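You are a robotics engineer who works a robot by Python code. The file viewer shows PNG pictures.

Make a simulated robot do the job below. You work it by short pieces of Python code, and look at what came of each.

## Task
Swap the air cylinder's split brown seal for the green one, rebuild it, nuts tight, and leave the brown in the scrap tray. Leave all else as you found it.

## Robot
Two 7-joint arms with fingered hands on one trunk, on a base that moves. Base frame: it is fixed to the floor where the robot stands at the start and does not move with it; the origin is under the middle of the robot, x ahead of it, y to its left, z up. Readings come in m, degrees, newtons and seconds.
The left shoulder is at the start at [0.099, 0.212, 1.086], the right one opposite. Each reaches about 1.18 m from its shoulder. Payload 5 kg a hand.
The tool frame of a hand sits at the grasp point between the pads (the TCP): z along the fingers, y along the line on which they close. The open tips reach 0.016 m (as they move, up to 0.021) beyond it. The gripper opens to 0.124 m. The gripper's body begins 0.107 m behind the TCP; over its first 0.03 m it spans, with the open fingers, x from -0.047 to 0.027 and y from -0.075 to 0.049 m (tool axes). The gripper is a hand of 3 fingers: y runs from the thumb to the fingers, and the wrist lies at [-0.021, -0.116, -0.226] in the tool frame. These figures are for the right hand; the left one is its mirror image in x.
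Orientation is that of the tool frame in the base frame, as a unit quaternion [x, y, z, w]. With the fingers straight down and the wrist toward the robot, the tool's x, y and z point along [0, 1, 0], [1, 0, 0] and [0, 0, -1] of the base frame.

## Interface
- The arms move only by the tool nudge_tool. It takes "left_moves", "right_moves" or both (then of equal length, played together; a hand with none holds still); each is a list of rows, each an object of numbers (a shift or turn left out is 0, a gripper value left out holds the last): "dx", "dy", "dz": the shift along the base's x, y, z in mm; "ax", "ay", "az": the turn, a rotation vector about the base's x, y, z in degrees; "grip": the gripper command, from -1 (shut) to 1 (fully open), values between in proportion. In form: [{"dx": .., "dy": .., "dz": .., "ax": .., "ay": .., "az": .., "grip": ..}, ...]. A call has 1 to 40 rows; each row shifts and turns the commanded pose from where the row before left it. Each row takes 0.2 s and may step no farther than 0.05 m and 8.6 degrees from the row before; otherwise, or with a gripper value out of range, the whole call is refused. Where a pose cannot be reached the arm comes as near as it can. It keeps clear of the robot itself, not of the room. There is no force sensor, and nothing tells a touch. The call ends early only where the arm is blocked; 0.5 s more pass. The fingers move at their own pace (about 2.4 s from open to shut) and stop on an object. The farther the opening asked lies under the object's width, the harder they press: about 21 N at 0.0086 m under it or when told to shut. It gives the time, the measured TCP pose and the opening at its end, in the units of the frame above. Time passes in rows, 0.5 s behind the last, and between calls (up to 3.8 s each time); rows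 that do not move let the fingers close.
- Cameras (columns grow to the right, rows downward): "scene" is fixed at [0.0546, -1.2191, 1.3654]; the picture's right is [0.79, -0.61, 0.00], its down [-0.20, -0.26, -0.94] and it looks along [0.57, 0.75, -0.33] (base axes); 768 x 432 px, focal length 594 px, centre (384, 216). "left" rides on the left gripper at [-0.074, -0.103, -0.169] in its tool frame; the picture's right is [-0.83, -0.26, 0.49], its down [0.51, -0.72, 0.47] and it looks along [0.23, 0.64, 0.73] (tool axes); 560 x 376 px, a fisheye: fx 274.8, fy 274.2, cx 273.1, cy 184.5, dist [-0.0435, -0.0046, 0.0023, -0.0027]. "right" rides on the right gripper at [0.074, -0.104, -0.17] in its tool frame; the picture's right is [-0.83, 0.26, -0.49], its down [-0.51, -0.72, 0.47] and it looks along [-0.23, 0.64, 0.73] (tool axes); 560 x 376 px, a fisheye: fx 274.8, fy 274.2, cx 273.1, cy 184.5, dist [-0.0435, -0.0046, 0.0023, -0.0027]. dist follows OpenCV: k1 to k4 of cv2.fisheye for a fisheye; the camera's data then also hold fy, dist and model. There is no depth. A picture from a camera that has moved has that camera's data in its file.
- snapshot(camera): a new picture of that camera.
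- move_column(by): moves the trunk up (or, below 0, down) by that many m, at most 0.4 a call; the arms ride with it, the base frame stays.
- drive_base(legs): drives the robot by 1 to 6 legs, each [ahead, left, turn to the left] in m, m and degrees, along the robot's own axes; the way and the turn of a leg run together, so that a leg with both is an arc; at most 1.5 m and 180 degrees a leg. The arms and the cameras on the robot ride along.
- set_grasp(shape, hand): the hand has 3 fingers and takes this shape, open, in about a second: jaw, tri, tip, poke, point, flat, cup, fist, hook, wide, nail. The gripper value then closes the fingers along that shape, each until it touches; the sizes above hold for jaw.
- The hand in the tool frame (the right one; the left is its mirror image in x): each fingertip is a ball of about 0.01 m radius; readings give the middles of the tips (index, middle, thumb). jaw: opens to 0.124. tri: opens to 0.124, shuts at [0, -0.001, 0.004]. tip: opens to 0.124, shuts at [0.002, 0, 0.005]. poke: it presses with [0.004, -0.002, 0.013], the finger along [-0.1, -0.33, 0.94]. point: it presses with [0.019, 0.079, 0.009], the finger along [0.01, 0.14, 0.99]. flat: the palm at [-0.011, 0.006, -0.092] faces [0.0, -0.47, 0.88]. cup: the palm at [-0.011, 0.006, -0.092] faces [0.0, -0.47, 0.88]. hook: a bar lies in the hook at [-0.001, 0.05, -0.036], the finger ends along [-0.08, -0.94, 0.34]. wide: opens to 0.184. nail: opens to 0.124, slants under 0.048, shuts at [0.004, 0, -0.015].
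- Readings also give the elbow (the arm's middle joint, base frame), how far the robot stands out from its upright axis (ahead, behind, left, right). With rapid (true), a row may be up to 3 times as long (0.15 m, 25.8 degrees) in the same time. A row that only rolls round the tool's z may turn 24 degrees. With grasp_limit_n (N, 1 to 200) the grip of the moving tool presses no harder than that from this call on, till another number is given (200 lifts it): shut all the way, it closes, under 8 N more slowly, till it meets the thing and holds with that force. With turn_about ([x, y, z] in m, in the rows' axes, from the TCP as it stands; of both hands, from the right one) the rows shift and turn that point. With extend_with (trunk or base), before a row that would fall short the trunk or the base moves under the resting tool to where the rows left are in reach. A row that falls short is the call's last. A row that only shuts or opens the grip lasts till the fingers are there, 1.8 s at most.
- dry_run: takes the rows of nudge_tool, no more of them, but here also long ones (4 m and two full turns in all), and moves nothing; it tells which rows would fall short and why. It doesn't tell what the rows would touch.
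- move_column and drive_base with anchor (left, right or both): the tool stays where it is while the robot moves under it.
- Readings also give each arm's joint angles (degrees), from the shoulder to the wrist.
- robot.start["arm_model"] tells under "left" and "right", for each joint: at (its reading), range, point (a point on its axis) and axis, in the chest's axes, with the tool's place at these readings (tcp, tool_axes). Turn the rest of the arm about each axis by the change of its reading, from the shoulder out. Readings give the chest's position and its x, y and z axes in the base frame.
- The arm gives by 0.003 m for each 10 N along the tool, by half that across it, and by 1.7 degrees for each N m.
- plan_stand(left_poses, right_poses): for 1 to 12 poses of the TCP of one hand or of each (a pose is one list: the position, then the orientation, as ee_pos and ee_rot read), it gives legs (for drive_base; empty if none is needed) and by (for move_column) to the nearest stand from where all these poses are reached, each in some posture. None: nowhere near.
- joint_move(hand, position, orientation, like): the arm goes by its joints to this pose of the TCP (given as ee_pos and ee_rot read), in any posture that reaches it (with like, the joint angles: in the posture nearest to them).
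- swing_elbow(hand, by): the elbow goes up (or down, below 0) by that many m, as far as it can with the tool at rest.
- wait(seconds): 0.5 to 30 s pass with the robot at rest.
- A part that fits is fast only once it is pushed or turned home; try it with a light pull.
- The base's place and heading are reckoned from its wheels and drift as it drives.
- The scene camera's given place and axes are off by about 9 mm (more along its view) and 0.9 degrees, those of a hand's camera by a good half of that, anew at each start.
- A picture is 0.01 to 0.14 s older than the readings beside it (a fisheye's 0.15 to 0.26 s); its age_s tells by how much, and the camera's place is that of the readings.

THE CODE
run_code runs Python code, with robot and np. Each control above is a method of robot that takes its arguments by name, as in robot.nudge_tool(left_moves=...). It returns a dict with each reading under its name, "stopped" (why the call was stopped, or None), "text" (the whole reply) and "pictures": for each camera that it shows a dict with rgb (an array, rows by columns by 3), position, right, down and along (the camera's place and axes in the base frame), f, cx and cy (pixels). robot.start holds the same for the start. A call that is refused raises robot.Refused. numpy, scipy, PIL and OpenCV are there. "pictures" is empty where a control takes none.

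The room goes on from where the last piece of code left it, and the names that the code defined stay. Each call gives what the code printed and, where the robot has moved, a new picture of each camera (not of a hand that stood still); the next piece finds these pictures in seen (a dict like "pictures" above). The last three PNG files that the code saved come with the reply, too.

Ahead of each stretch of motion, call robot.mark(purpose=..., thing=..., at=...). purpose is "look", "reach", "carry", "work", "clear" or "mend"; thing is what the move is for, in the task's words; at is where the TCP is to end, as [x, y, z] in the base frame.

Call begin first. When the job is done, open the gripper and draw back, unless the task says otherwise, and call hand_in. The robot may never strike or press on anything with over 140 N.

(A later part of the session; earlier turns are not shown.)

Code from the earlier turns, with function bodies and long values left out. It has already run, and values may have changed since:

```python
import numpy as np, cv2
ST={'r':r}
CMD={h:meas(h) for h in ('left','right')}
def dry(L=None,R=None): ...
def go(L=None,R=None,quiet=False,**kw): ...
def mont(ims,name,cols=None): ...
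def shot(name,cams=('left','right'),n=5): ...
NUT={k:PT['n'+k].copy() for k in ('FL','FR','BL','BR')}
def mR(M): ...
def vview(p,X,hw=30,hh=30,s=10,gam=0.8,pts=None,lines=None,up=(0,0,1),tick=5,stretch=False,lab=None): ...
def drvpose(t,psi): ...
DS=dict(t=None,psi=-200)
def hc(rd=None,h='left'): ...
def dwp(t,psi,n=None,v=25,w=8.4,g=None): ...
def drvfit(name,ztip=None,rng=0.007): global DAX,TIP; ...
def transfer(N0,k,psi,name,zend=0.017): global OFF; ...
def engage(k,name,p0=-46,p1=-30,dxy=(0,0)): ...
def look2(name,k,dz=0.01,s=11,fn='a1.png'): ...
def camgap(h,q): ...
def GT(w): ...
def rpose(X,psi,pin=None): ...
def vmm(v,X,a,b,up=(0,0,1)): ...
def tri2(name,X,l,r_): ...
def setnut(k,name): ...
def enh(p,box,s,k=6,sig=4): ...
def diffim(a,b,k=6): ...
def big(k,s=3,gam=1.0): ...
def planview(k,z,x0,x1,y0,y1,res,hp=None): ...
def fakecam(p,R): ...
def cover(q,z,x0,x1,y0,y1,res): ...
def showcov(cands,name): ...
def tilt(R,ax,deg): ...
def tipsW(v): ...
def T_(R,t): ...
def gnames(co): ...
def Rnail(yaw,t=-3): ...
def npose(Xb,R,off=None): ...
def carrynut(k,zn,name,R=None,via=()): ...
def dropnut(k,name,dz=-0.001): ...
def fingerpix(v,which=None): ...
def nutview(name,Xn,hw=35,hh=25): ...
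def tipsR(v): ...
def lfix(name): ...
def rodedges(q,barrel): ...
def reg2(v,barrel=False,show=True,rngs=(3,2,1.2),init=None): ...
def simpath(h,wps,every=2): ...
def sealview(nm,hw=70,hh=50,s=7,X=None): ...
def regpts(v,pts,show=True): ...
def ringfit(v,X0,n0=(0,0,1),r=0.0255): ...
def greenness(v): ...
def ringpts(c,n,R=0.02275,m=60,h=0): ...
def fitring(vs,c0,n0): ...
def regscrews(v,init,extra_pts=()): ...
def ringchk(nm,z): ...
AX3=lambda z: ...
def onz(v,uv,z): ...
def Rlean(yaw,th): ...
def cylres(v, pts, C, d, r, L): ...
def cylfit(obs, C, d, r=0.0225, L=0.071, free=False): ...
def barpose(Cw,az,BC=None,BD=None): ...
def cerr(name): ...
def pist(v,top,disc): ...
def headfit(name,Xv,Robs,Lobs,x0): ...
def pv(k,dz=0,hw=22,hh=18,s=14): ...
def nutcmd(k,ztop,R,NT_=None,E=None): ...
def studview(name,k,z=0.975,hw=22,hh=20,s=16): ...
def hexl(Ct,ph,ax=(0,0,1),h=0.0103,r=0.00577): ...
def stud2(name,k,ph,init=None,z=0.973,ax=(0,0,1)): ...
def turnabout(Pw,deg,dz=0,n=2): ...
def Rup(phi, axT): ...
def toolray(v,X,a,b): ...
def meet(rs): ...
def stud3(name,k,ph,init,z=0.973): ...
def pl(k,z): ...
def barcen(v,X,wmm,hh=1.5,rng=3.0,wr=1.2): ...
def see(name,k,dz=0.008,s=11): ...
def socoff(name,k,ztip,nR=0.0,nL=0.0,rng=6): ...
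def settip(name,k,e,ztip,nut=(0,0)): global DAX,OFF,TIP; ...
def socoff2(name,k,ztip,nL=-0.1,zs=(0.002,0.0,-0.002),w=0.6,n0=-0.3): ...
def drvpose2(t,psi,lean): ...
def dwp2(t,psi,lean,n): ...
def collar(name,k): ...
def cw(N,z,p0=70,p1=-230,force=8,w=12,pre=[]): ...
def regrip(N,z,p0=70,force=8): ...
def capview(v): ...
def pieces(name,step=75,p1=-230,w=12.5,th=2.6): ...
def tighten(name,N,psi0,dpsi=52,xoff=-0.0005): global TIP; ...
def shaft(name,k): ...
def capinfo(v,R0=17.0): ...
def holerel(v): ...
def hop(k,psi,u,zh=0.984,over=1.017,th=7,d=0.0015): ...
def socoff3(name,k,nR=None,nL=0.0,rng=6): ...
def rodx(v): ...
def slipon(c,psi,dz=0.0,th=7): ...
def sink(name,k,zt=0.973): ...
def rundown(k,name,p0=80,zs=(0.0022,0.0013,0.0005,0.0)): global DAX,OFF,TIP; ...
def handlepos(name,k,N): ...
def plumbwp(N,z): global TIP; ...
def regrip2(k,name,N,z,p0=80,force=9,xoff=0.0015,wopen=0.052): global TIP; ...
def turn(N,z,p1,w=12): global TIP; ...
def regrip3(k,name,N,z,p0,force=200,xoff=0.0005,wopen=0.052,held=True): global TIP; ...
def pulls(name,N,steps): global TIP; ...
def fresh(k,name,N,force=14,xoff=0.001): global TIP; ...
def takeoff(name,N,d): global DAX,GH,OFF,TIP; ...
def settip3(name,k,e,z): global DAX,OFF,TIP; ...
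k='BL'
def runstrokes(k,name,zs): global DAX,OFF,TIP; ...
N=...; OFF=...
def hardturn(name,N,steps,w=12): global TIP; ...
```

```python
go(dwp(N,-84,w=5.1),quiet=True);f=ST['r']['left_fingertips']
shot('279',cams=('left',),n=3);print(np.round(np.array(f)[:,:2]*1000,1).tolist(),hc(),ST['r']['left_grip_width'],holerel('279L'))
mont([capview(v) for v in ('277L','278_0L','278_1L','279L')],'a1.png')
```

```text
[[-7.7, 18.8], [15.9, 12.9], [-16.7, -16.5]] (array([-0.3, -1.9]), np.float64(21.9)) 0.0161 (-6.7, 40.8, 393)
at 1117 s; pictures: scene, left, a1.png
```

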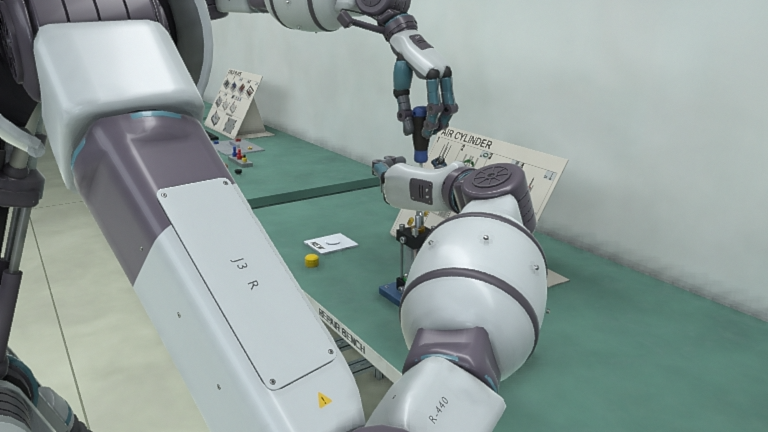

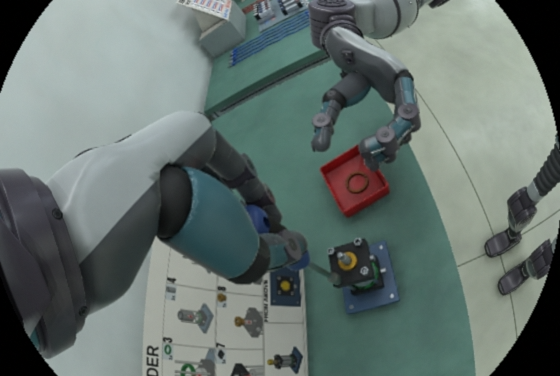

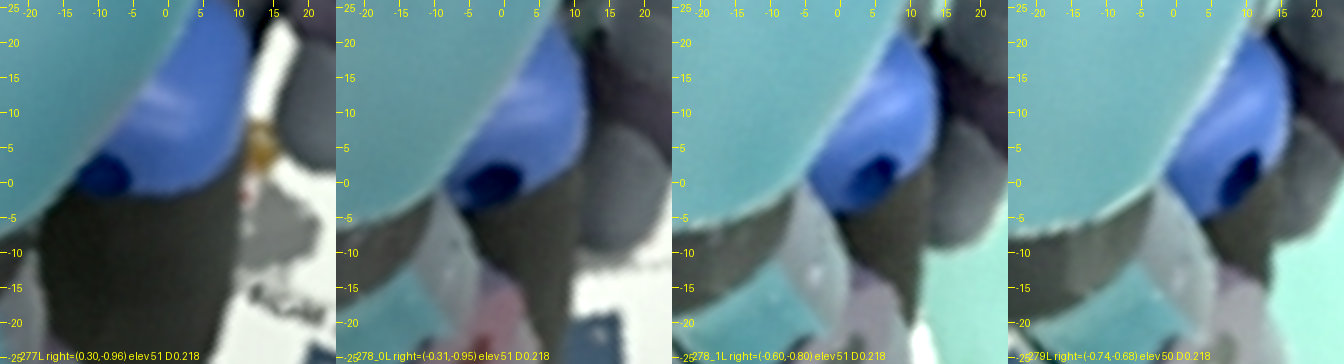

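```python
robot.mark(purpose="clear",thing="nut",at=list(drvpose(N+[0,0,0.05],-50)[0]))
go(dwp(N,-50,w=8.5),quiet=True);print(ST['r']['left_fingertips'],hc())
d=fresh('BL','280',N,xoff=0.002);h=holerel('280bL');print(h);mont([capview('280L'),capview('280bL')],'a1.png')
```

```text
[[-0.0091, 0.0159, 0.0047], [0.0161, 0.0164, 0.0048], [-0.008, -0.0209, 0.0033]] (array([ 3.9, -2.1]), np.float64(22.2))
   handle off [ 0.7 -0. ] (R 0.6 L -0.1 F 1.0) hole -1.1 13.4
grip 0.0273 (array([-1.6, -0.5]), np.float64(25.9)) [[-0.0092, 0.0243, 0.0042], [0.0167, 0.0178, 0.0048], [-0.0004, -0.0263, 0.0022]]
   handle off [0.4 0.6] (R 0.1 L -0.7 F -0.3) hole -1.6 12.9
(-1.6, 12.9, 1181)
at 1121 s; pictures: scene, left, a1.png
```

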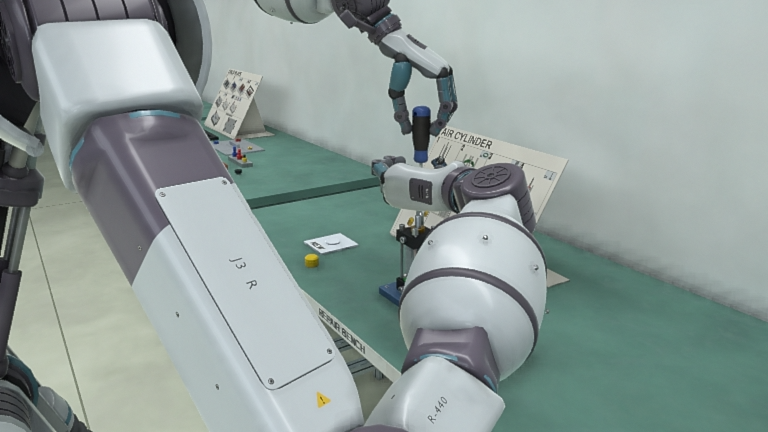

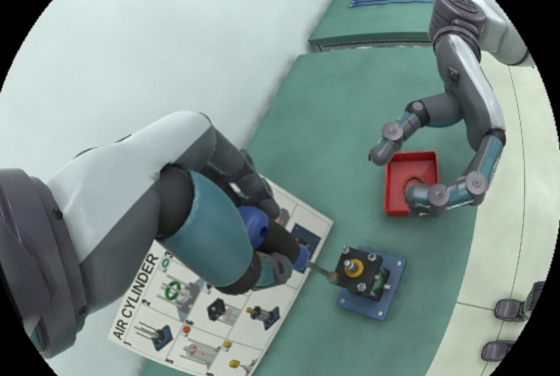

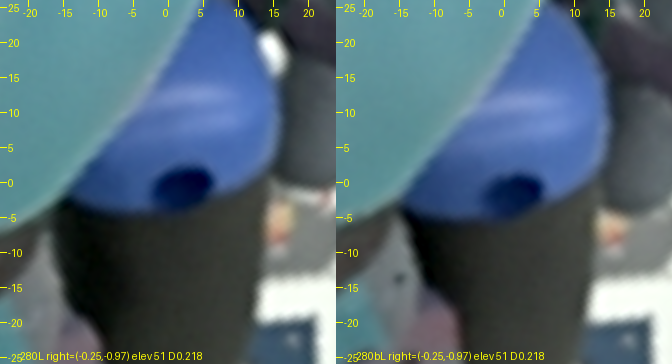

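```python
takeoff('280b',N,d)
k='FR';c=NUT[k][:2];U=np.array([0.9,-0.436]);wL=hop(k,-66,U,over=1.018,zh=0.983)
t_=dry(L=wL)
if 'every row' in t_:
    robot.mark(purpose="reach",thing="nut",at=list(wL[-2]['p']))
    go(L=wL);see('281',k,dz=0.014);e,z=socoff3('281',k);print(rodx('281R'),holerel('281L'))
```

```text
[ 0.0005 -0.0004  0.1928] [ 0.0065 -0.0006 -1.    ] [ 0.0011  0.0004 -0.0005] [0.1069 0.1783]
11 rows: every row is in reach
left fingertips at the last pose, as now bent (base frame): [[0.748, -0.468, 1.168], [0.768, -0.452, 1.166], [0.736, -0.419, 1.173]]
t 1124.1 stopped: None chest [0.172, -0.3731, 1.3393]
left [ 0.7478 -0.4421  1.1742] err mm [ 0.9  0.7 -0.7] deg [ 0.01 -0.05  1.14] w 0.0235 q [122.4, 34.0, -99.7, 110.7, 99.2, -53.0, 12.8]
right [ 0.684  -0.488   1.1032] err mm [ 2.  -3.   3.2] deg [0.09 0.21 0.23] w 0.0447 q [18.8, 50.0, -11.0, 125.2, 128.1, -50.0, -158.4]
tip by left pose [ 0.8 -1.  12.1] z err -0.7 (array([-0.9,  0.2]), np.float64(24.0)) [-0.0001, -0.0238, 0.0024]
nut in R [(0.4, 11.6), (0.6, 11.6), (0.5, 11.6)]
R [2.1, 1.75, 1.7, 2.1] L [-2.15, -2.6, -2.65]
socket - nut (mm) [2.95 0.71] along u 2.34 across 1.93 z over nut top 7.3
2.5 (-15.8, 15.8, 1089)
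at 1124 s; pictures: scene, left, a1.png
```

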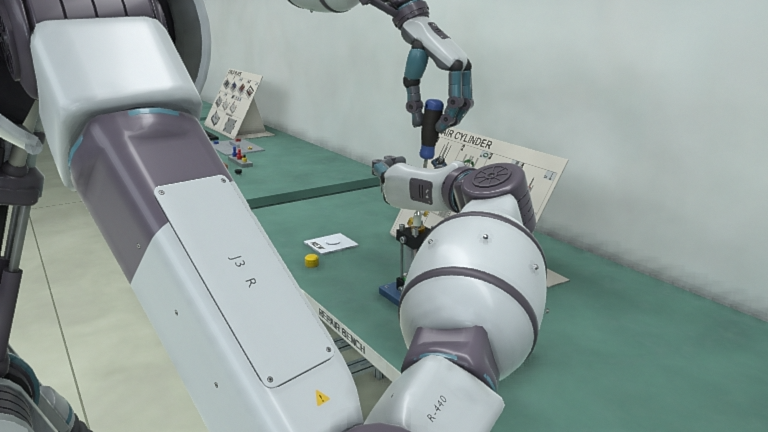

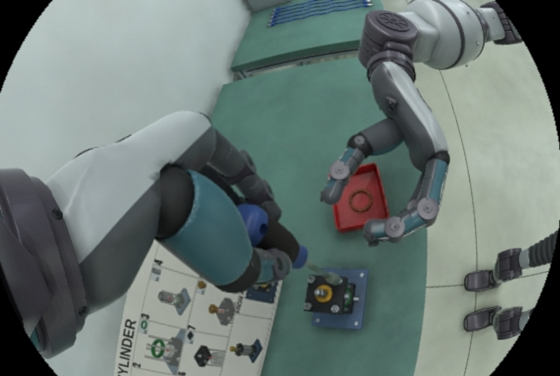

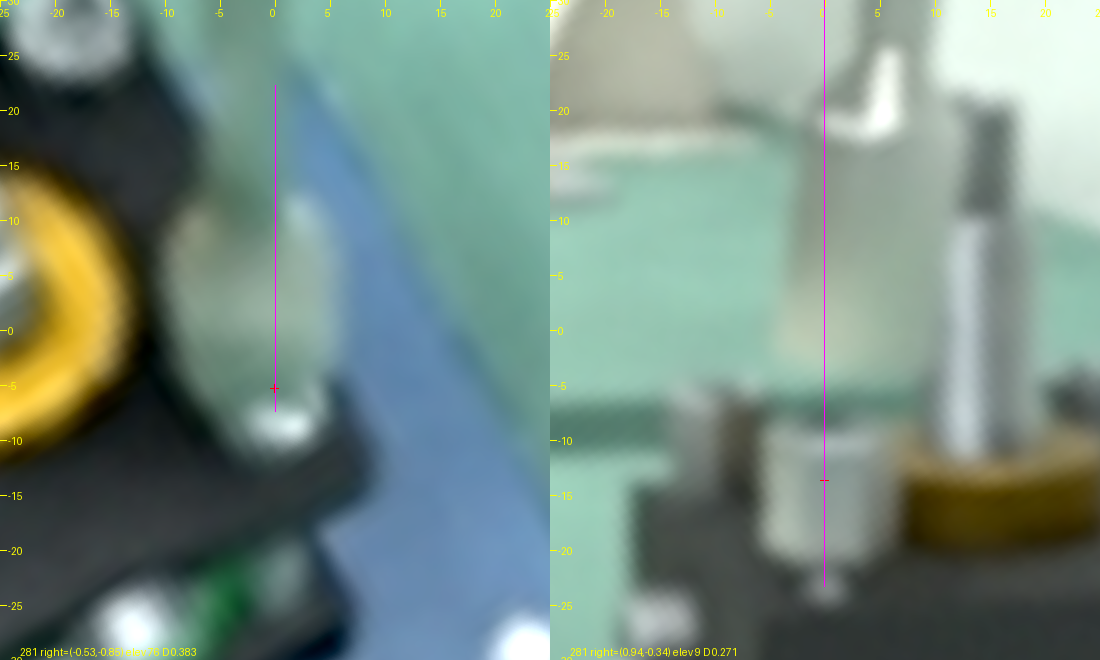

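```python
settip3('281',k,e,z-0.0005)
go(dwp2(np.r_[c+U*0.002,0.979],-66,U*7,1)+dwp2(np.r_[c+U*0.002,0.9765],-66,U*7,1)+[dict(n=1)],quiet=True)
see('282',k);e,z=socoff3('282',k)
```

```text
TIP [ 0.0032 -0.001   0.1931] DAX [-0.0077  0.0025 -1.    ] OFF [ 0.001   0.0004 -0.0003] lean [ 5.7561 -3.4564]
tip by left pose [ 1.9 -0.3  5.3] z err -1.1 (array([-0.9,  0.2]), np.float64(24.0)) [-0.0001, -0.0238, 0.0024]
nut in R [(0.3, 11.6), (0.5, 11.6), (0.6, 11.6)]
R [1.3, 0.9, 0.6, 0.55] L [-0.55, -0.65, -1.0]
socket - nut (mm) [2.32 0.16] along u 2.02 across 1.15 z over nut top 0.4
at 1125 s; pictures: scene, left, a1.png
```

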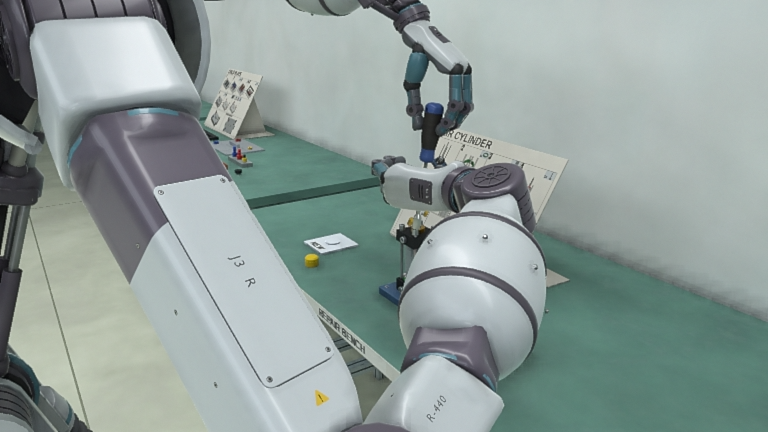

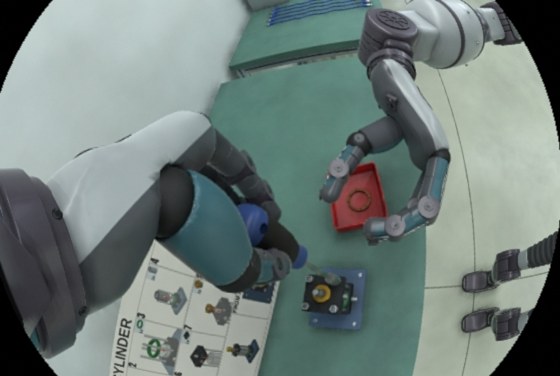

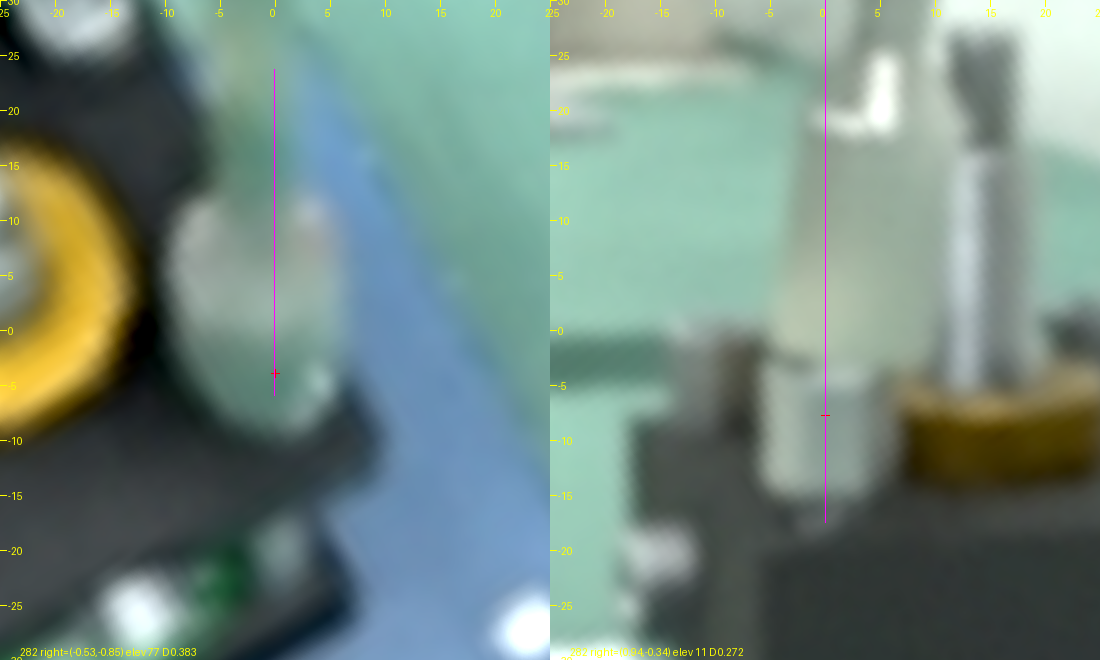

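```python
robot.mark(purpose="work",thing="nut",at=list(drvpose2(np.r_[c,0.966],-66,[0,0])[0]))
cc=c-np.array([0.436,0.9])*0.0009
go(dwp2(np.r_[cc+U*0.002,0.9765],-66,U*7,1)+slipon(cc,-66,dz=0.0),quiet=True)
see('283',k);e,z=socoff3('283',k)
```

```text
tip by left pose [-3.8  0.   5.5] z err 2.0 (array([-0.5,  0. ]), np.float64(23.8)) [-0.0001, -0.0238, 0.0024]
nut in R [(0.1, 11.6), (0.4, 11.6), (0.4, 11.6)]
R [3.2, 3.2, 2.8, 2.6] L [-0.95, -1.35, -1.35]
socket - nut (mm) [-1.13 -0.23] along u -0.92 across -0.7 z over nut top 0.6
at 1127 s; pictures: scene, left, a1.png
```

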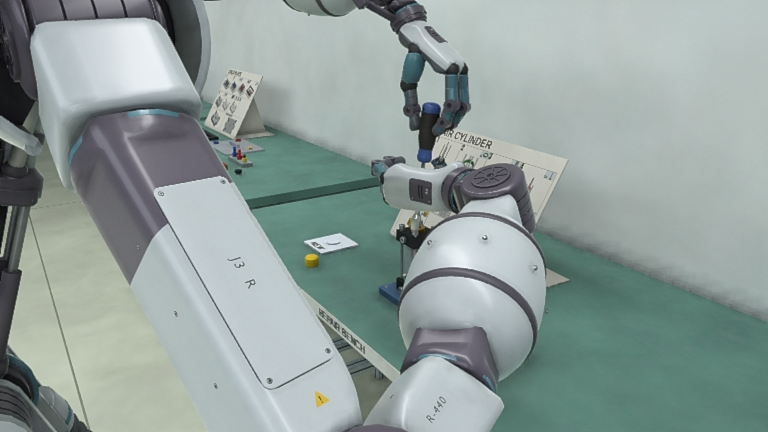

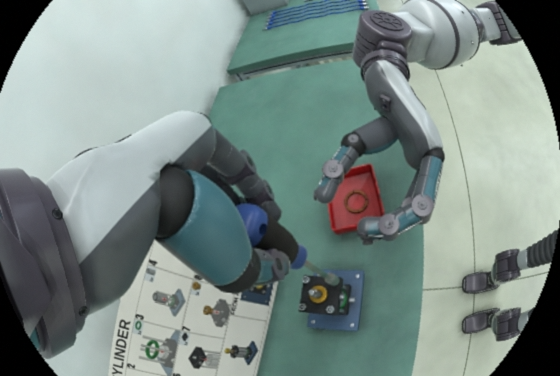

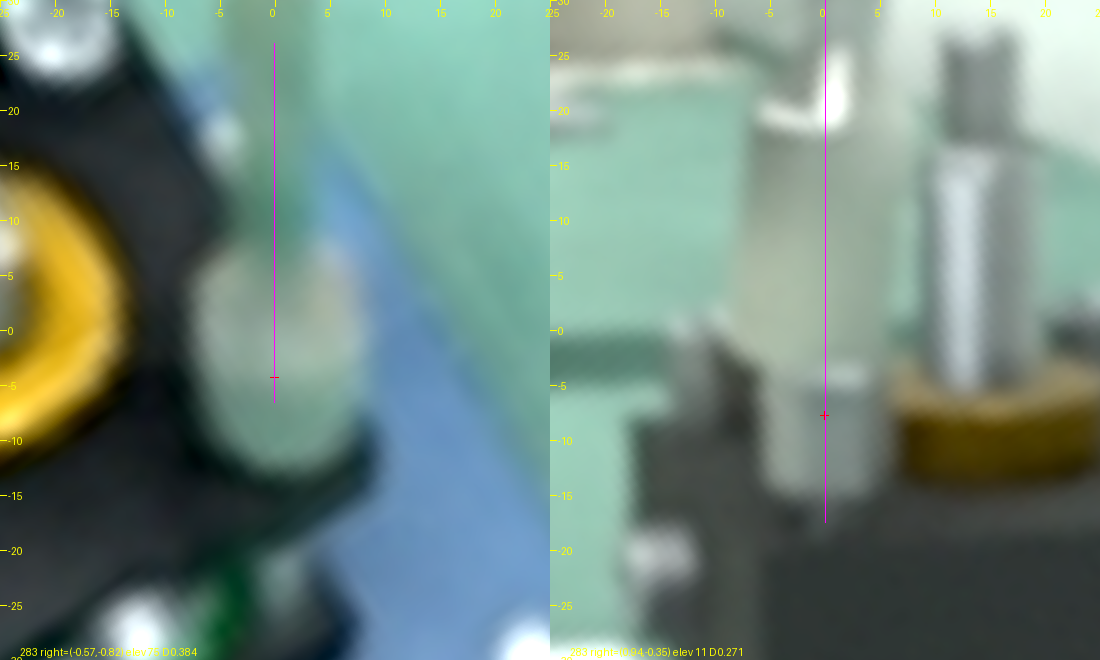

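```python
settip3('283',k,np.array([-0.0018,0.00085]),0.9766);OFF[2]=0.0
U=-U;p0=DS['psi'];DS['t'][2]=0.9745
wL=dwp2(np.r_[c+U*0.0018,0.9742],p0,U*7,6)+[dict(n=1)]
print(CMD['left'][0],[np.round(w['p'],4) for w in wL if 'p' in w])
go(L=wL,quiet=True)
see('284',k);e,z=socoff3('284',k)
```

```text
TIP [ 0.0053 -0.0009  0.193 ] DAX [-0.019   0.0022 -0.9998] OFF [-0.0003  0.0005  0.0027] lean [ 5.3867 -3.0623]
[ 0.7422 -0.4414  1.1659] [array([ 0.7356, -0.4379,  1.167 ]), array([ 0.7291, -0.4345,  1.1673]), array([ 0.7226, -0.4311,  1.1674]), array([ 0.7161, -0.4277,  1.1671]), array([ 0.7095, -0.4243,  1.1665]), array([ 0.703 , -0.4209,  1.1657])]
tip by left pose [-1.2  1.2  4. ] z err 0.3 (array([-0.5,  0. ]), np.float64(23.8)) [-0.0001, -0.0238, 0.0024]
nut in R [(0.3, 11.6), (0.4, 11.6), (0.6, 11.6)]
R [-0.55, -0.75, -0.45, -0.15] L [1.7, 1.6, 1.35]
socket - nut (mm) [-2.53  0.16] along u 2.35 across 0.96 z over nut top -0.9
at 1129 s; pictures: scene, left, a1.png
```

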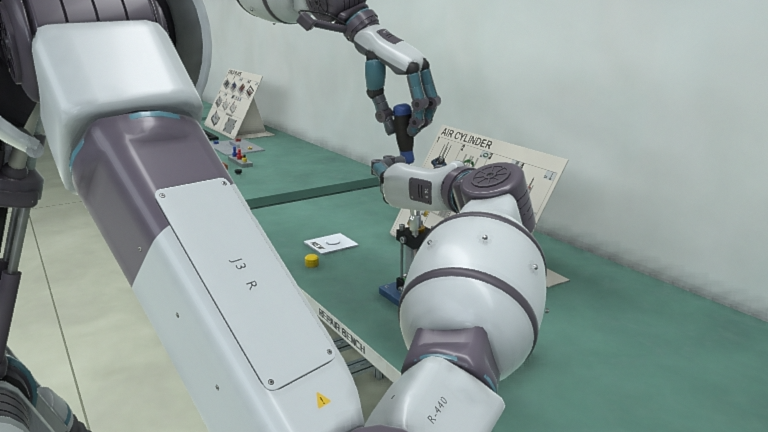

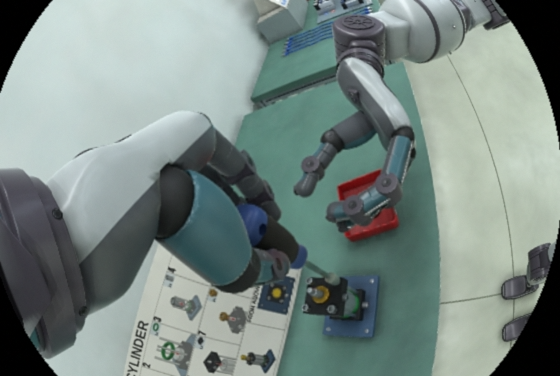

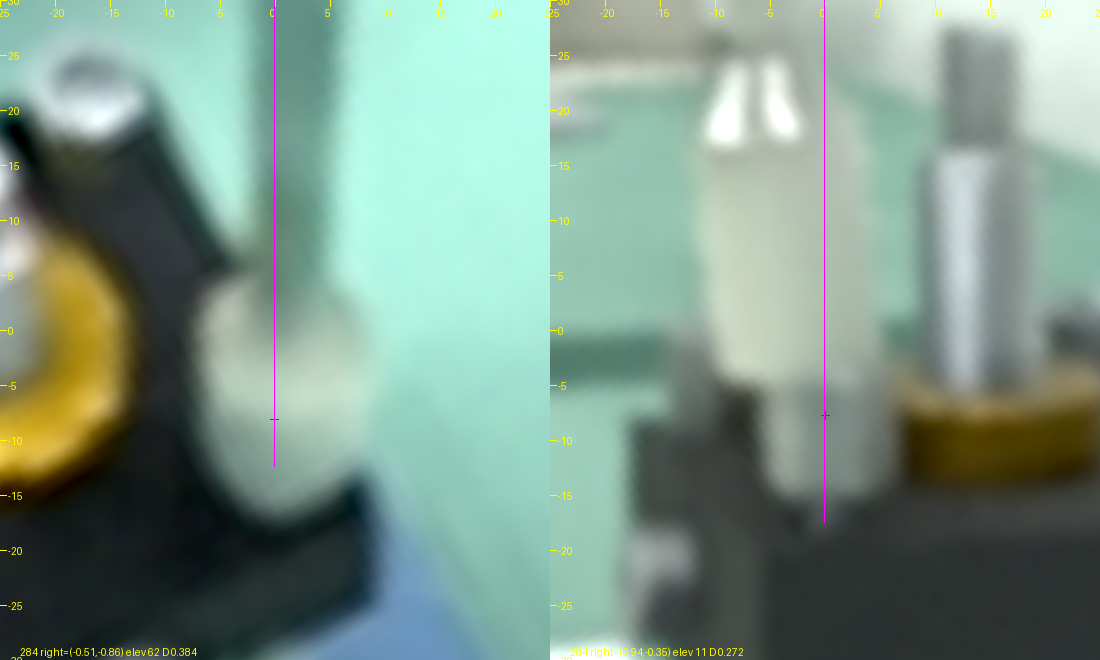

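```python
cc=c+np.array([0.436,0.9])*0.0008
wL=dwp2(np.r_[cc-U*0.001,0.9738],-74,U*7,2)+dwp2(np.r_[cc-U*0.003,0.9734],-60,U*7,3)+dwp2(np.r_[cc-U*0.0035,0.973],-68,U*6.5,2)+[dict(n=1)]
go(L=wL,quiet=True)
see('285',k);e,z=socoff3('285',k)
```

```text
tip by left pose [ 3.5 -1.4  3.9] z err 1.5 (array([ 0.1, -0.1]), np.float64(23.7)) [-0.0001, -0.0238, 0.0024]
nut in R [(0.2, 11.6), (0.6, 11.6), (0.7, 11.6)]
R [-5.25, -5.35, -4.9, -5.1] L [0.85, 0.55, 0.6]
socket - nut (mm) [-1.75  1.11] along u 2.06 across -0.24 z over nut top -0.9
at 1131 s; pictures: scene, left, a1.png
```

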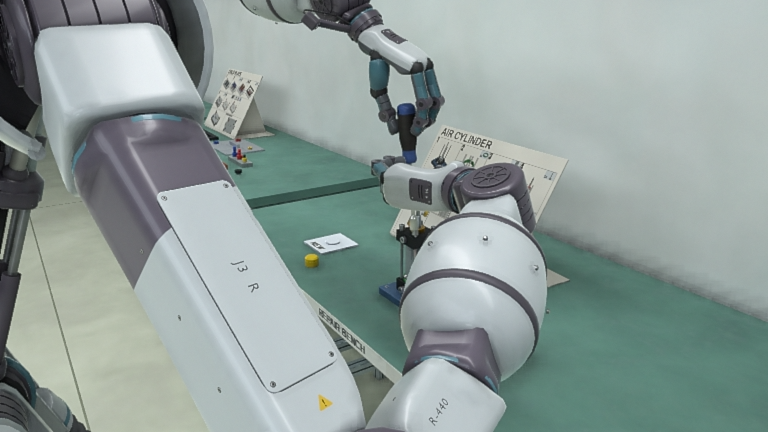

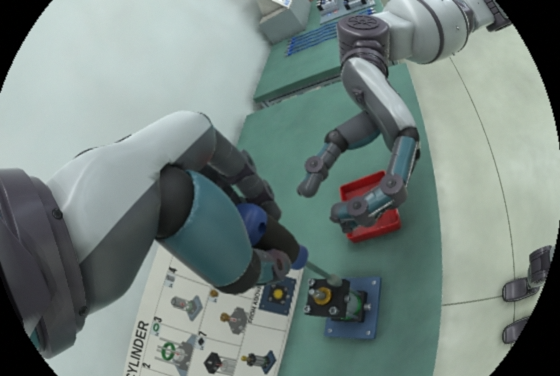

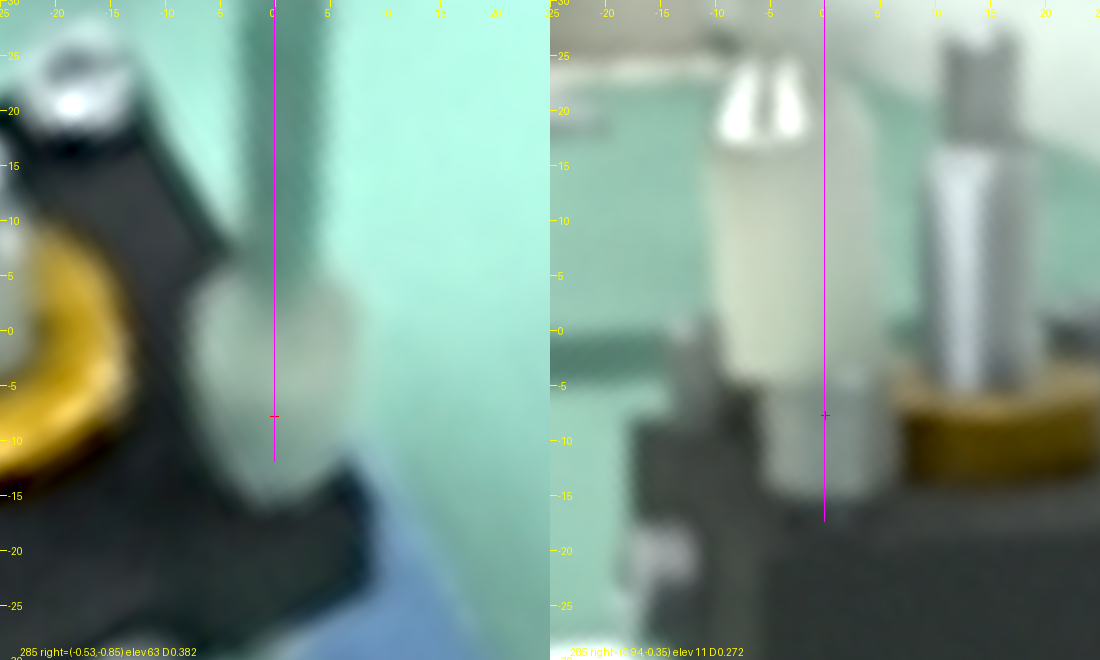

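```python
wL=dwp2(np.r_[cc-U*0.0045,0.9742],-80,U*8.5,3)+dwp2(np.r_[cc-U*0.0055,0.9742],-56,U*8.5,4)+dwp2(np.r_[cc-U*0.0055,0.9728],-68,U*8.5,2)+[dict(n=1)]
go(L=wL,quiet=True)
see('286',k);e,z=socoff3('286',k,rng=8)
```

```text
tip by left pose [ 6.  -2.9 -0.3] z err -2.1 (array([-0.5, -0.2]), np.float64(23.6)) [-0.0001, -0.0238, 0.0024]
nut in R [(-1.1, 11.6), (-0.2, 11.6), (0.3, 11.6)]
R [-5.8, -5.4, -5.2, -4.5] L [1.05, 0.8, 0.9]
socket - nut (mm) [ 1.23 -1.02] along u -1.56 across 0.38 z over nut top -5.2
at 1133 s; pictures: scene, left, a1.png
```

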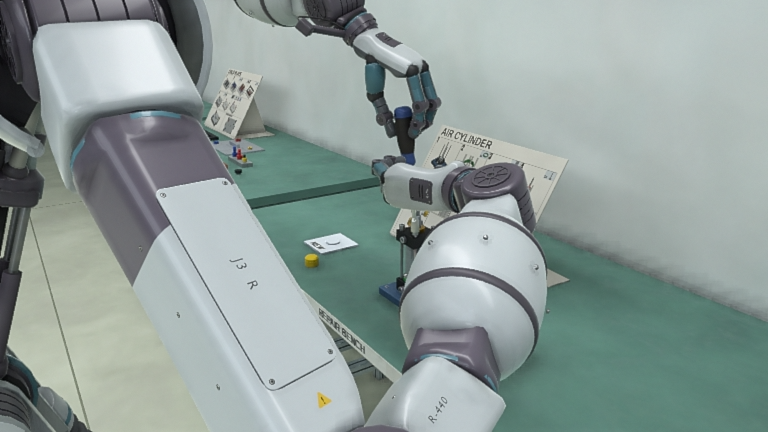

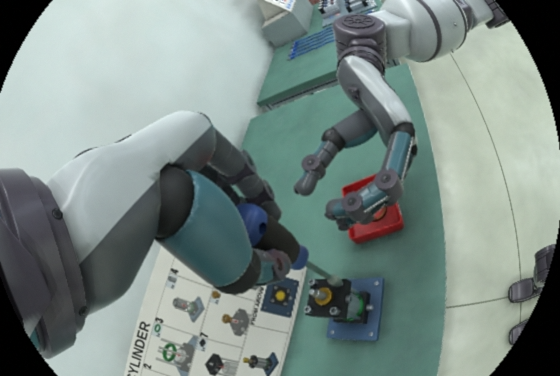

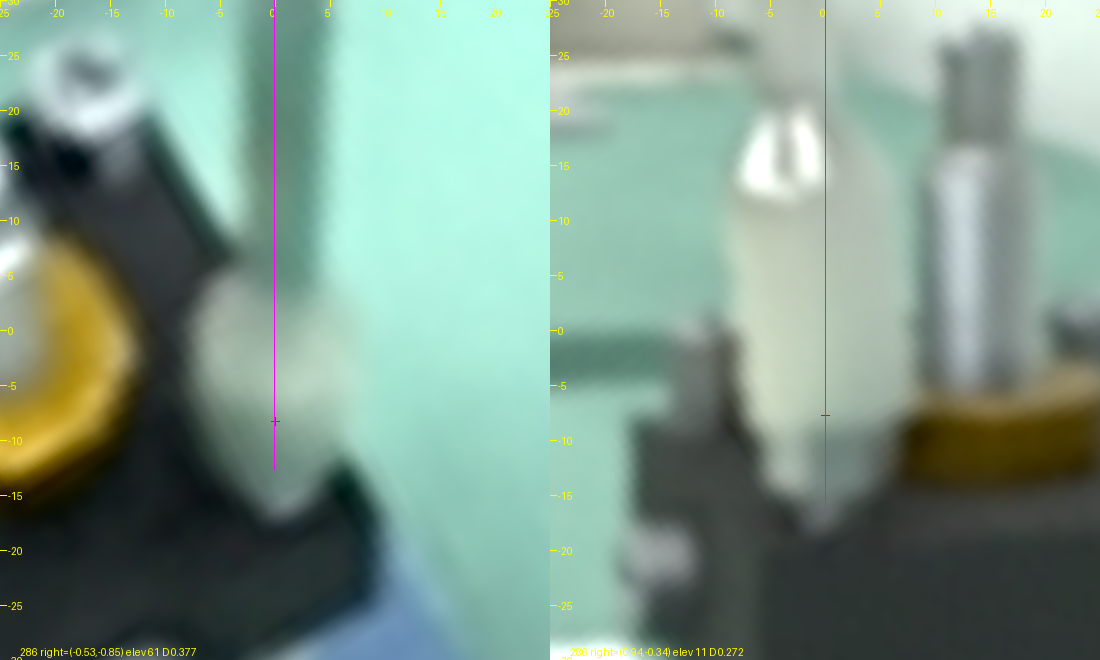

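```python
def sink(name,k,zt=0.973):
    settip3(name,k,np.zeros(2),zt);OFF[2]=-0.0005;c=NUT[k][:2];p=DS['psi']
    return dwp2(np.r_[c,zt-0.0005],p,DS['lean']*0.4,2)+dwp2(np.r_[c,0.9665],p,[0,0],2)
wL=sink('286',k,0.971);wL+=dwp(np.r_[c,0.9652],-230,w=8.4)
t_=dry(L=wL)
if 'every row' in t_:
    go(L=wL);print(hc(),ST['r']['left_fingertips']);see('287',k);print(collar('287',k),holerel('287L'))
    TIP=np.array([hc()[0][0]/1000,hc()[0][1]/1000,0.194]);DAX=np.array([0,0,-1.]);OFF=np.array([0.0002,0.0,0.0]);DS['lean']=np.zeros(2);N=np.r_[NUT[k][:2],0.961]
    cl=np.mean(collar('287',k))
    if not ST['r']['stopped'] and -2.5<cl<3.5: print(runstrokes(k,'288',(0.0022,0.0013,0.0005)))
```

```text
TIP [ 0.001  -0.0059  0.1919] DAX [ 0.0038  0.0283 -0.9996] OFF [ 0.0007 -0.0003 -0.002 ] lean [-5.7908  2.987 ]
24 rows: every row is in reach
left fingertips at the last pose, as now bent (base frame): [[0.719, -0.407, 1.152], [0.704, -0.427, 1.151], [0.743, -0.447, 1.152]]
t 1138.2 stopped: None chest [0.1724, -0.3723, 1.3371]
left [ 0.7281 -0.4293  1.1564] err mm [ 0.8 -0.7 -1.3] deg [-0.4  -0.11  0.97] w 0.0241 q [123.1, 9.5, -104.5, 89.2, 124.7, -112.7, -150.8]
right [ 0.6845 -0.4877  1.1039] err mm [ 2.5 -2.7  3.9] deg [0.16 0.24 0.15] w 0.0447 q [19.0, 50.2, -10.9, 125.5, 128.2, -49.9, -158.2]
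(array([-0.5, -0.2]), np.float64(23.6)) [[-0.0072, 0.0224, 0.0041], [0.0155, 0.0171, 0.0051], [-0.0001, -0.0238, 0.0024]]
tip by left pose [-0.6 -0.2 -6.3] z err -1.3 (array([-0.5, -0.2]), np.float64(23.6)) [-0.0001, -0.0238, 0.0024]
[np.float64(-1.4), np.float64(-1.5)] (3.2, 18.7, 1572)
   handle off [ 0. -2.] (R 1.0 L -1.0 F 0.3) hole None None
   collar [np.float64(-1.3), np.float64(-1.8)]
grip 0.0239 (array([2., 1.]), np.float64(24.3)) [[-0.0086, 0.0229, 0.0054], [0.0168, 0.0203, 0.0046], [0.0001, -0.0232, 0.0038]]
  end -230 0.0237 (array([1.5, 1.2]), np.float64(24.5)) tip shifts [[0.4, 0.8], [0.0, 0.0], [0.0, 0.0]]
   handle off [-0.2 -2.3] (R 0.7 L -1.3 F -1.2) hole None None
   collar [np.float64(-1.2), np.float64(-2.0)]
grip 0.0235 (array([0.1, 0. ]), np.float64(23.9)) [[-0.0081, 0.0225, 0.0048], [0.0146, 0.0191, 0.0052], [-0.0012, -0.0239, 0.0042]]
  end -230 0.021 (array([1.4, 0.3]), np.float64(22.5)) tip shifts [[0.4, -1.6], [0.8, -1.2], [1.6, 1.7]]
   handle off [-0.3 -2.3] (R 0.8 L -1.5 F 0.6) hole -69.2 -4.3
   collar [np.float64(-2.2), np.float64(-2.3)]
grip 0.024 (array([-2.9, -1.7]), np.float64(25.3)) [[-0.0084, 0.023, 0.0052], [0.0159, 0.0153, 0.0047], [0.0002, -0.0269, 0.0027]]
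  end -230 0.0234 (array([-0.5, -1. ]), np.float64(23.6)) tip shifts [[0.3, -1.6], [-0.5, 1.2], [-1.6, 2.3]]
True
at 1182 s; pictures: scene, left, a1.png
```

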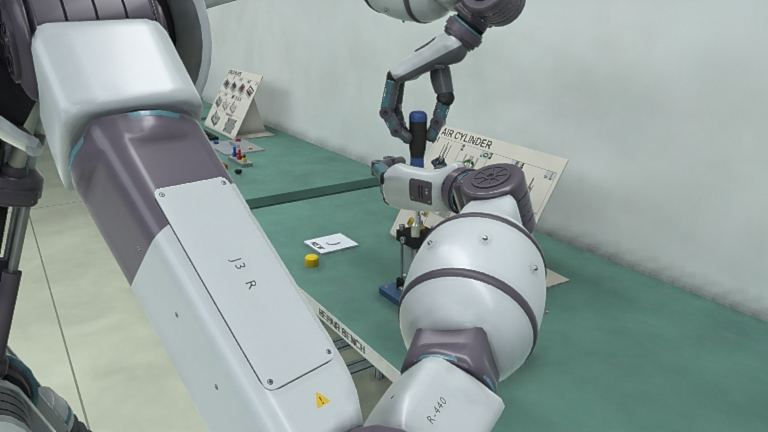

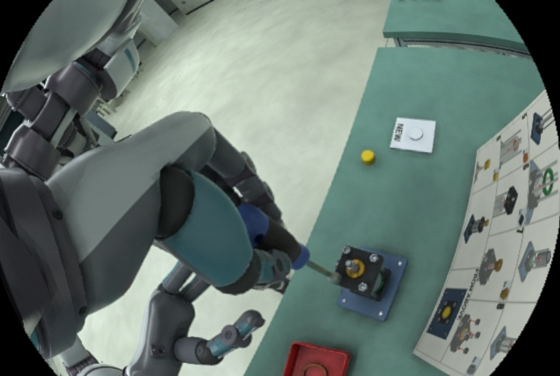

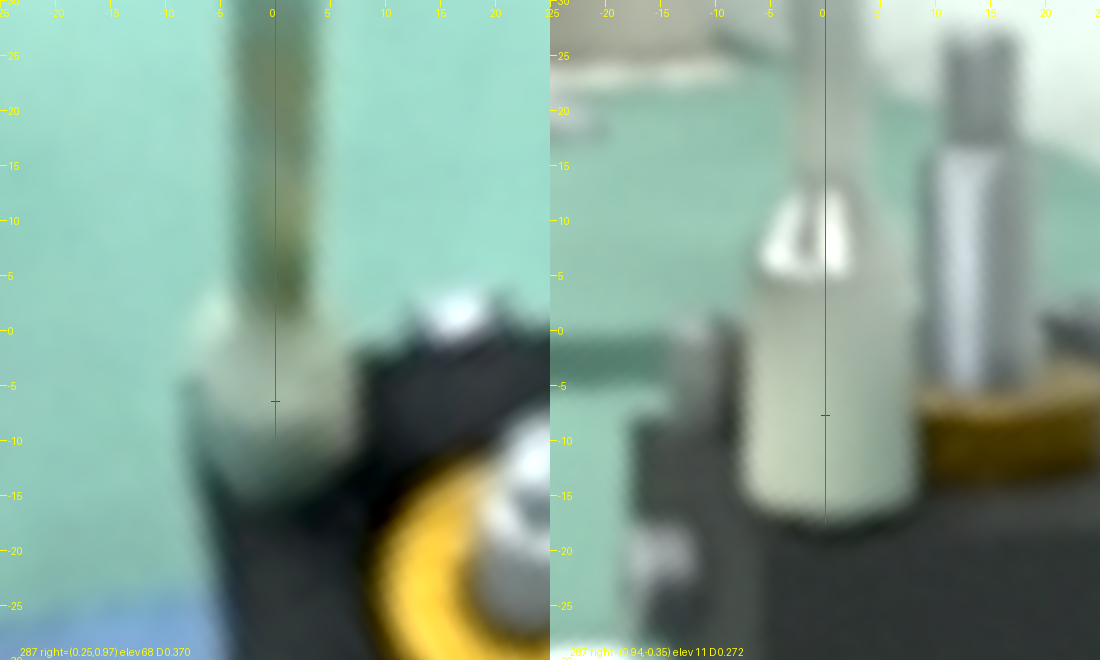

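```python
if regrip3(k,'289',N,0.0,80,xoff=0.0005): print(hardturn('290',N,[190,60,60]))
mont([vview(v,NUT[k]+[0,0,0.005],22,22,9,stretch=True,lab=v) for v in ('288_0R','288_1R','288_2R','289R')],'a2.png')
```

```text
handle off [-0.4 -0.9] (R -0.2 L -0.6 F -2.1) hole -13.1 51.3
   collar [np.float64(-3.5), np.float64(-3.7)]
grip 0.027 (array([ 1.1, -4.3]), np.float64(25.9)) [[-0.0086, 0.0197, 0.0035], [0.0149, 0.0176, 0.0054], [-0.0003, -0.0301, 0.0037]]
psi -110 shifts [[-0.2, -0.6], [0.4, -1.6], [0.8, 3.9]] hc [ 0.7 -2.6] w 0.0229 hole (-30.0, 44.2, 377) defl [-2.2 -0.6 -0.5]
psi -170 shifts [[-1.1, -0.5], [0.3, -2.1], [0.9, 4.2]] hc [-0.2 -2.4] w 0.0236 hole (-85.0, 49.3, 278) defl [-1.9 -0.8 -0.9]
psi -230 shifts [[-1.1, -0.5], [0.3, -2.1], [0.9, 4.2]] hc [-0.2 -2.4] w 0.0235 hole (31.8, 46.3, 545) defl [-1.4  0.3 -2. ]
False
at 1197 s; pictures: scene, a1.png, a2.png
```

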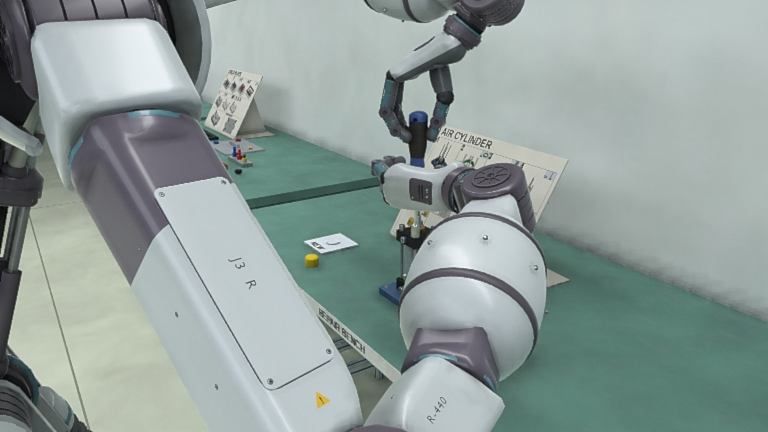

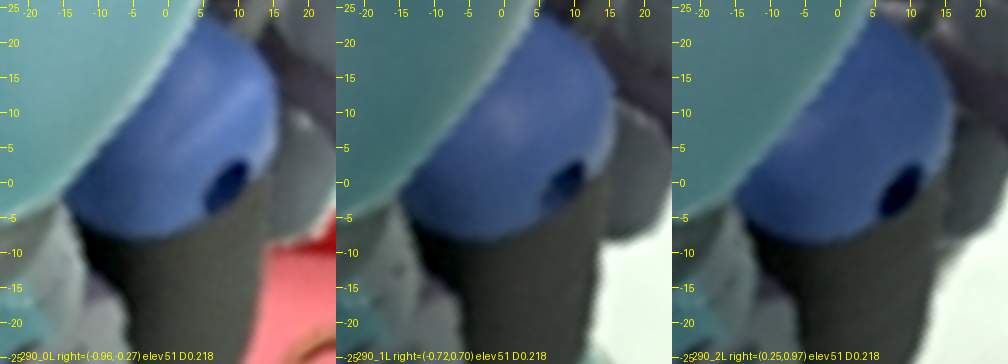

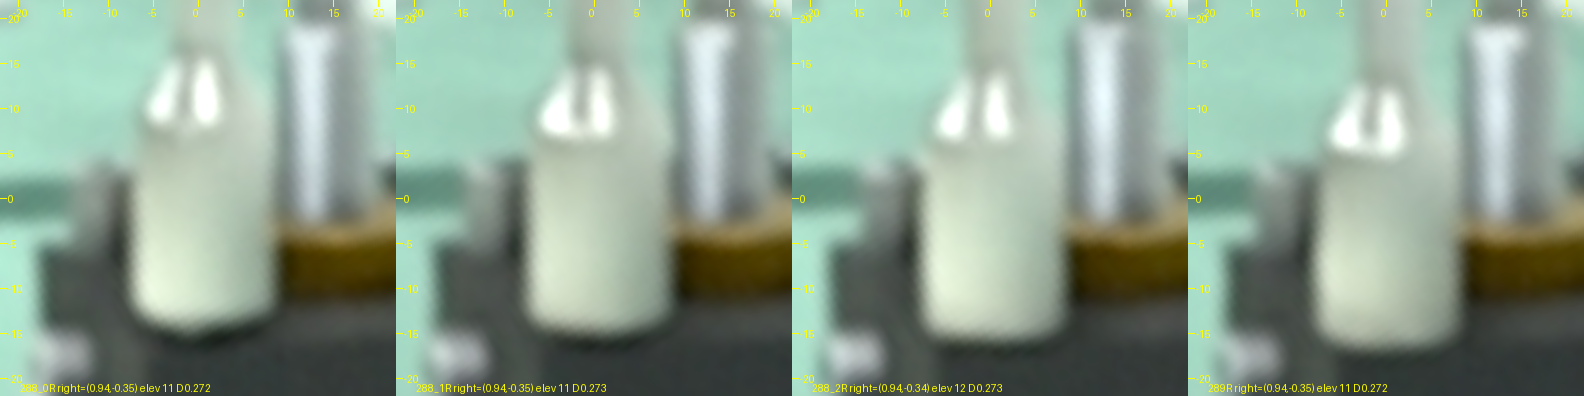

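```python
if regrip3(k,'291',N,0.0,35,xoff=0.004): print(hardturn('292',N,[90,48,36,36,24,24]))
```

```text
handle off [-2.6  1.2] (R -3.4 L -2.4 F 0.1) hole None None
   collar [np.float64(-3.3), np.float64(-2.5)]
grip 0.0221 (array([ 5.4, -0.6]), np.float64(24.2)) [[-0.0097, 0.0183, 0.0044], [0.0152, 0.0215, 0.0053], [-0.0004, -0.0241, 0.0045]]
psi -55 shifts [[1.8, -1.0], [0.7, -2.2], [-1.6, 1.2]] hc [ 5.6 -1.2] w 0.02 hole (None, None, None) defl [-0.9  0.  -2.2]
psi -103 shifts [[1.5, -0.4], [0.9, -3.1], [-3.2, 1.0]] hc [ 4.4 -1.4] w 0.0203 hole (None, None, None) defl [-0.7  0.2 -2.1]
psi -139 shifts [[0.7, -3.2], [0.9, -3.1], [-5.0, 3.6]] hc [ 5.9 -1.4] w 0.0187 hole (None, None, None) defl [-2.3  0.3 -2.5]
True
at 1210 s; pictures: scene, left, a1.png
```

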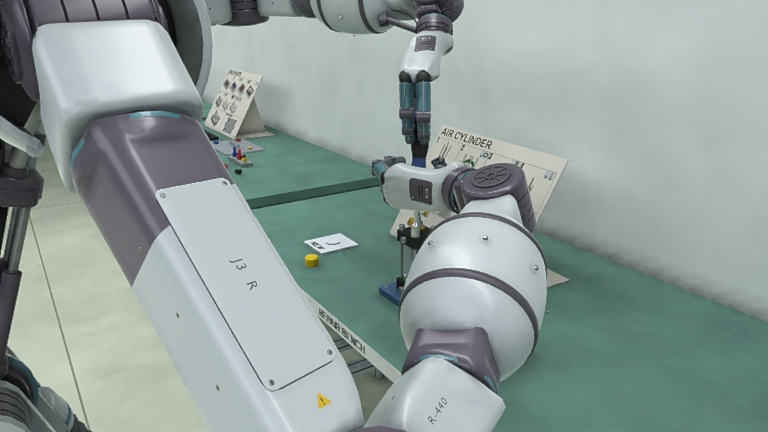

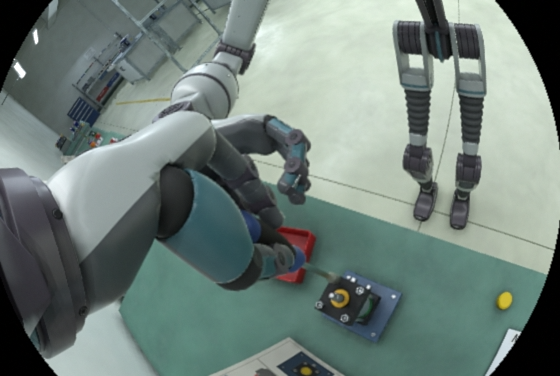

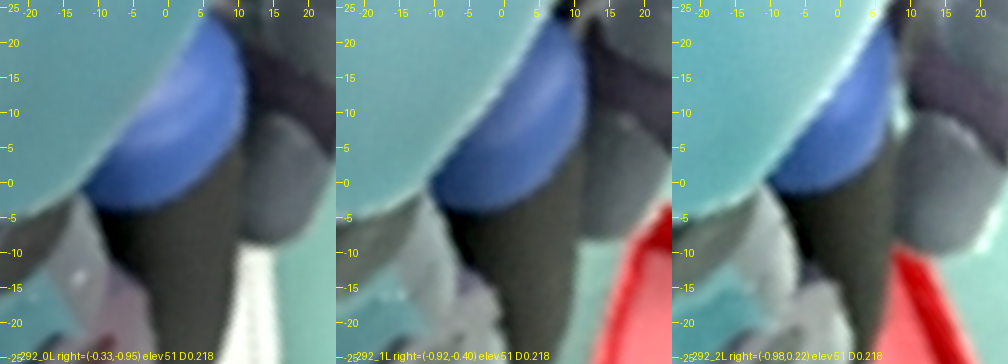

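```python
TIP=np.array([0.0,0,0.194])
if regrip3(k,'293',N,0.0,25,xoff=0.002): pulls('294',N,[36,24,20,18,14])
```

```text
handle off [-1.   1.7] (R -1.3 L -1.9 F 0.6) hole 61.5 0.5
   collar [np.float64(-4.3), np.float64(-4.5)]
grip 0.0256 (array([1.5, 0.7]), np.float64(23.9)) [[-0.0076, 0.0228, 0.0049], [0.0157, 0.0199, 0.0057], [-0.0001, -0.0232, 0.0027]]
psi -11 tips [[-8.9, 21.2], [16.1, 19.3], [-4.6, -21.9]] hc [2.1 0.5] w 0.0235 hole (44.0, 18.7, 924) defl [ 1.3 -0.2 -2.2]
psi -35 tips [[-8.9, 21.2], [16.1, 19.3], [-2.9, -20.9]] hc [2.2 1.3] w 0.0244 hole (18.6, 17.1, 1020) defl [-0.8 -1.2 -2.2]
psi -55 tips [[-8.9, 21.2], [16.1, 19.3], [-2.3, -21.9]] hc [2.1 0.8] w 0.0239 hole (0.2, 18.1, 983) defl [-0.6 -1.3 -2.1]
psi -73 tips [[-8.3, 22.8], [16.1, 16.8], [-4.3, -22.7]] hc [-0.8  0.5] w 0.0239 hole (-7.7, 28.5, 784) defl [ 0.2 -1.3 -2.3]
psi -87 tips [[-7.5, 24.6], [16.1, 14.9], [-8.6, -20.7]] hc [-3.1  1.8] w 0.024 hole (-5.3, 44.2, 276) defl [ 1.1  0.7 -2.3]
at 1223 s; pictures: scene, left, a1.png
```

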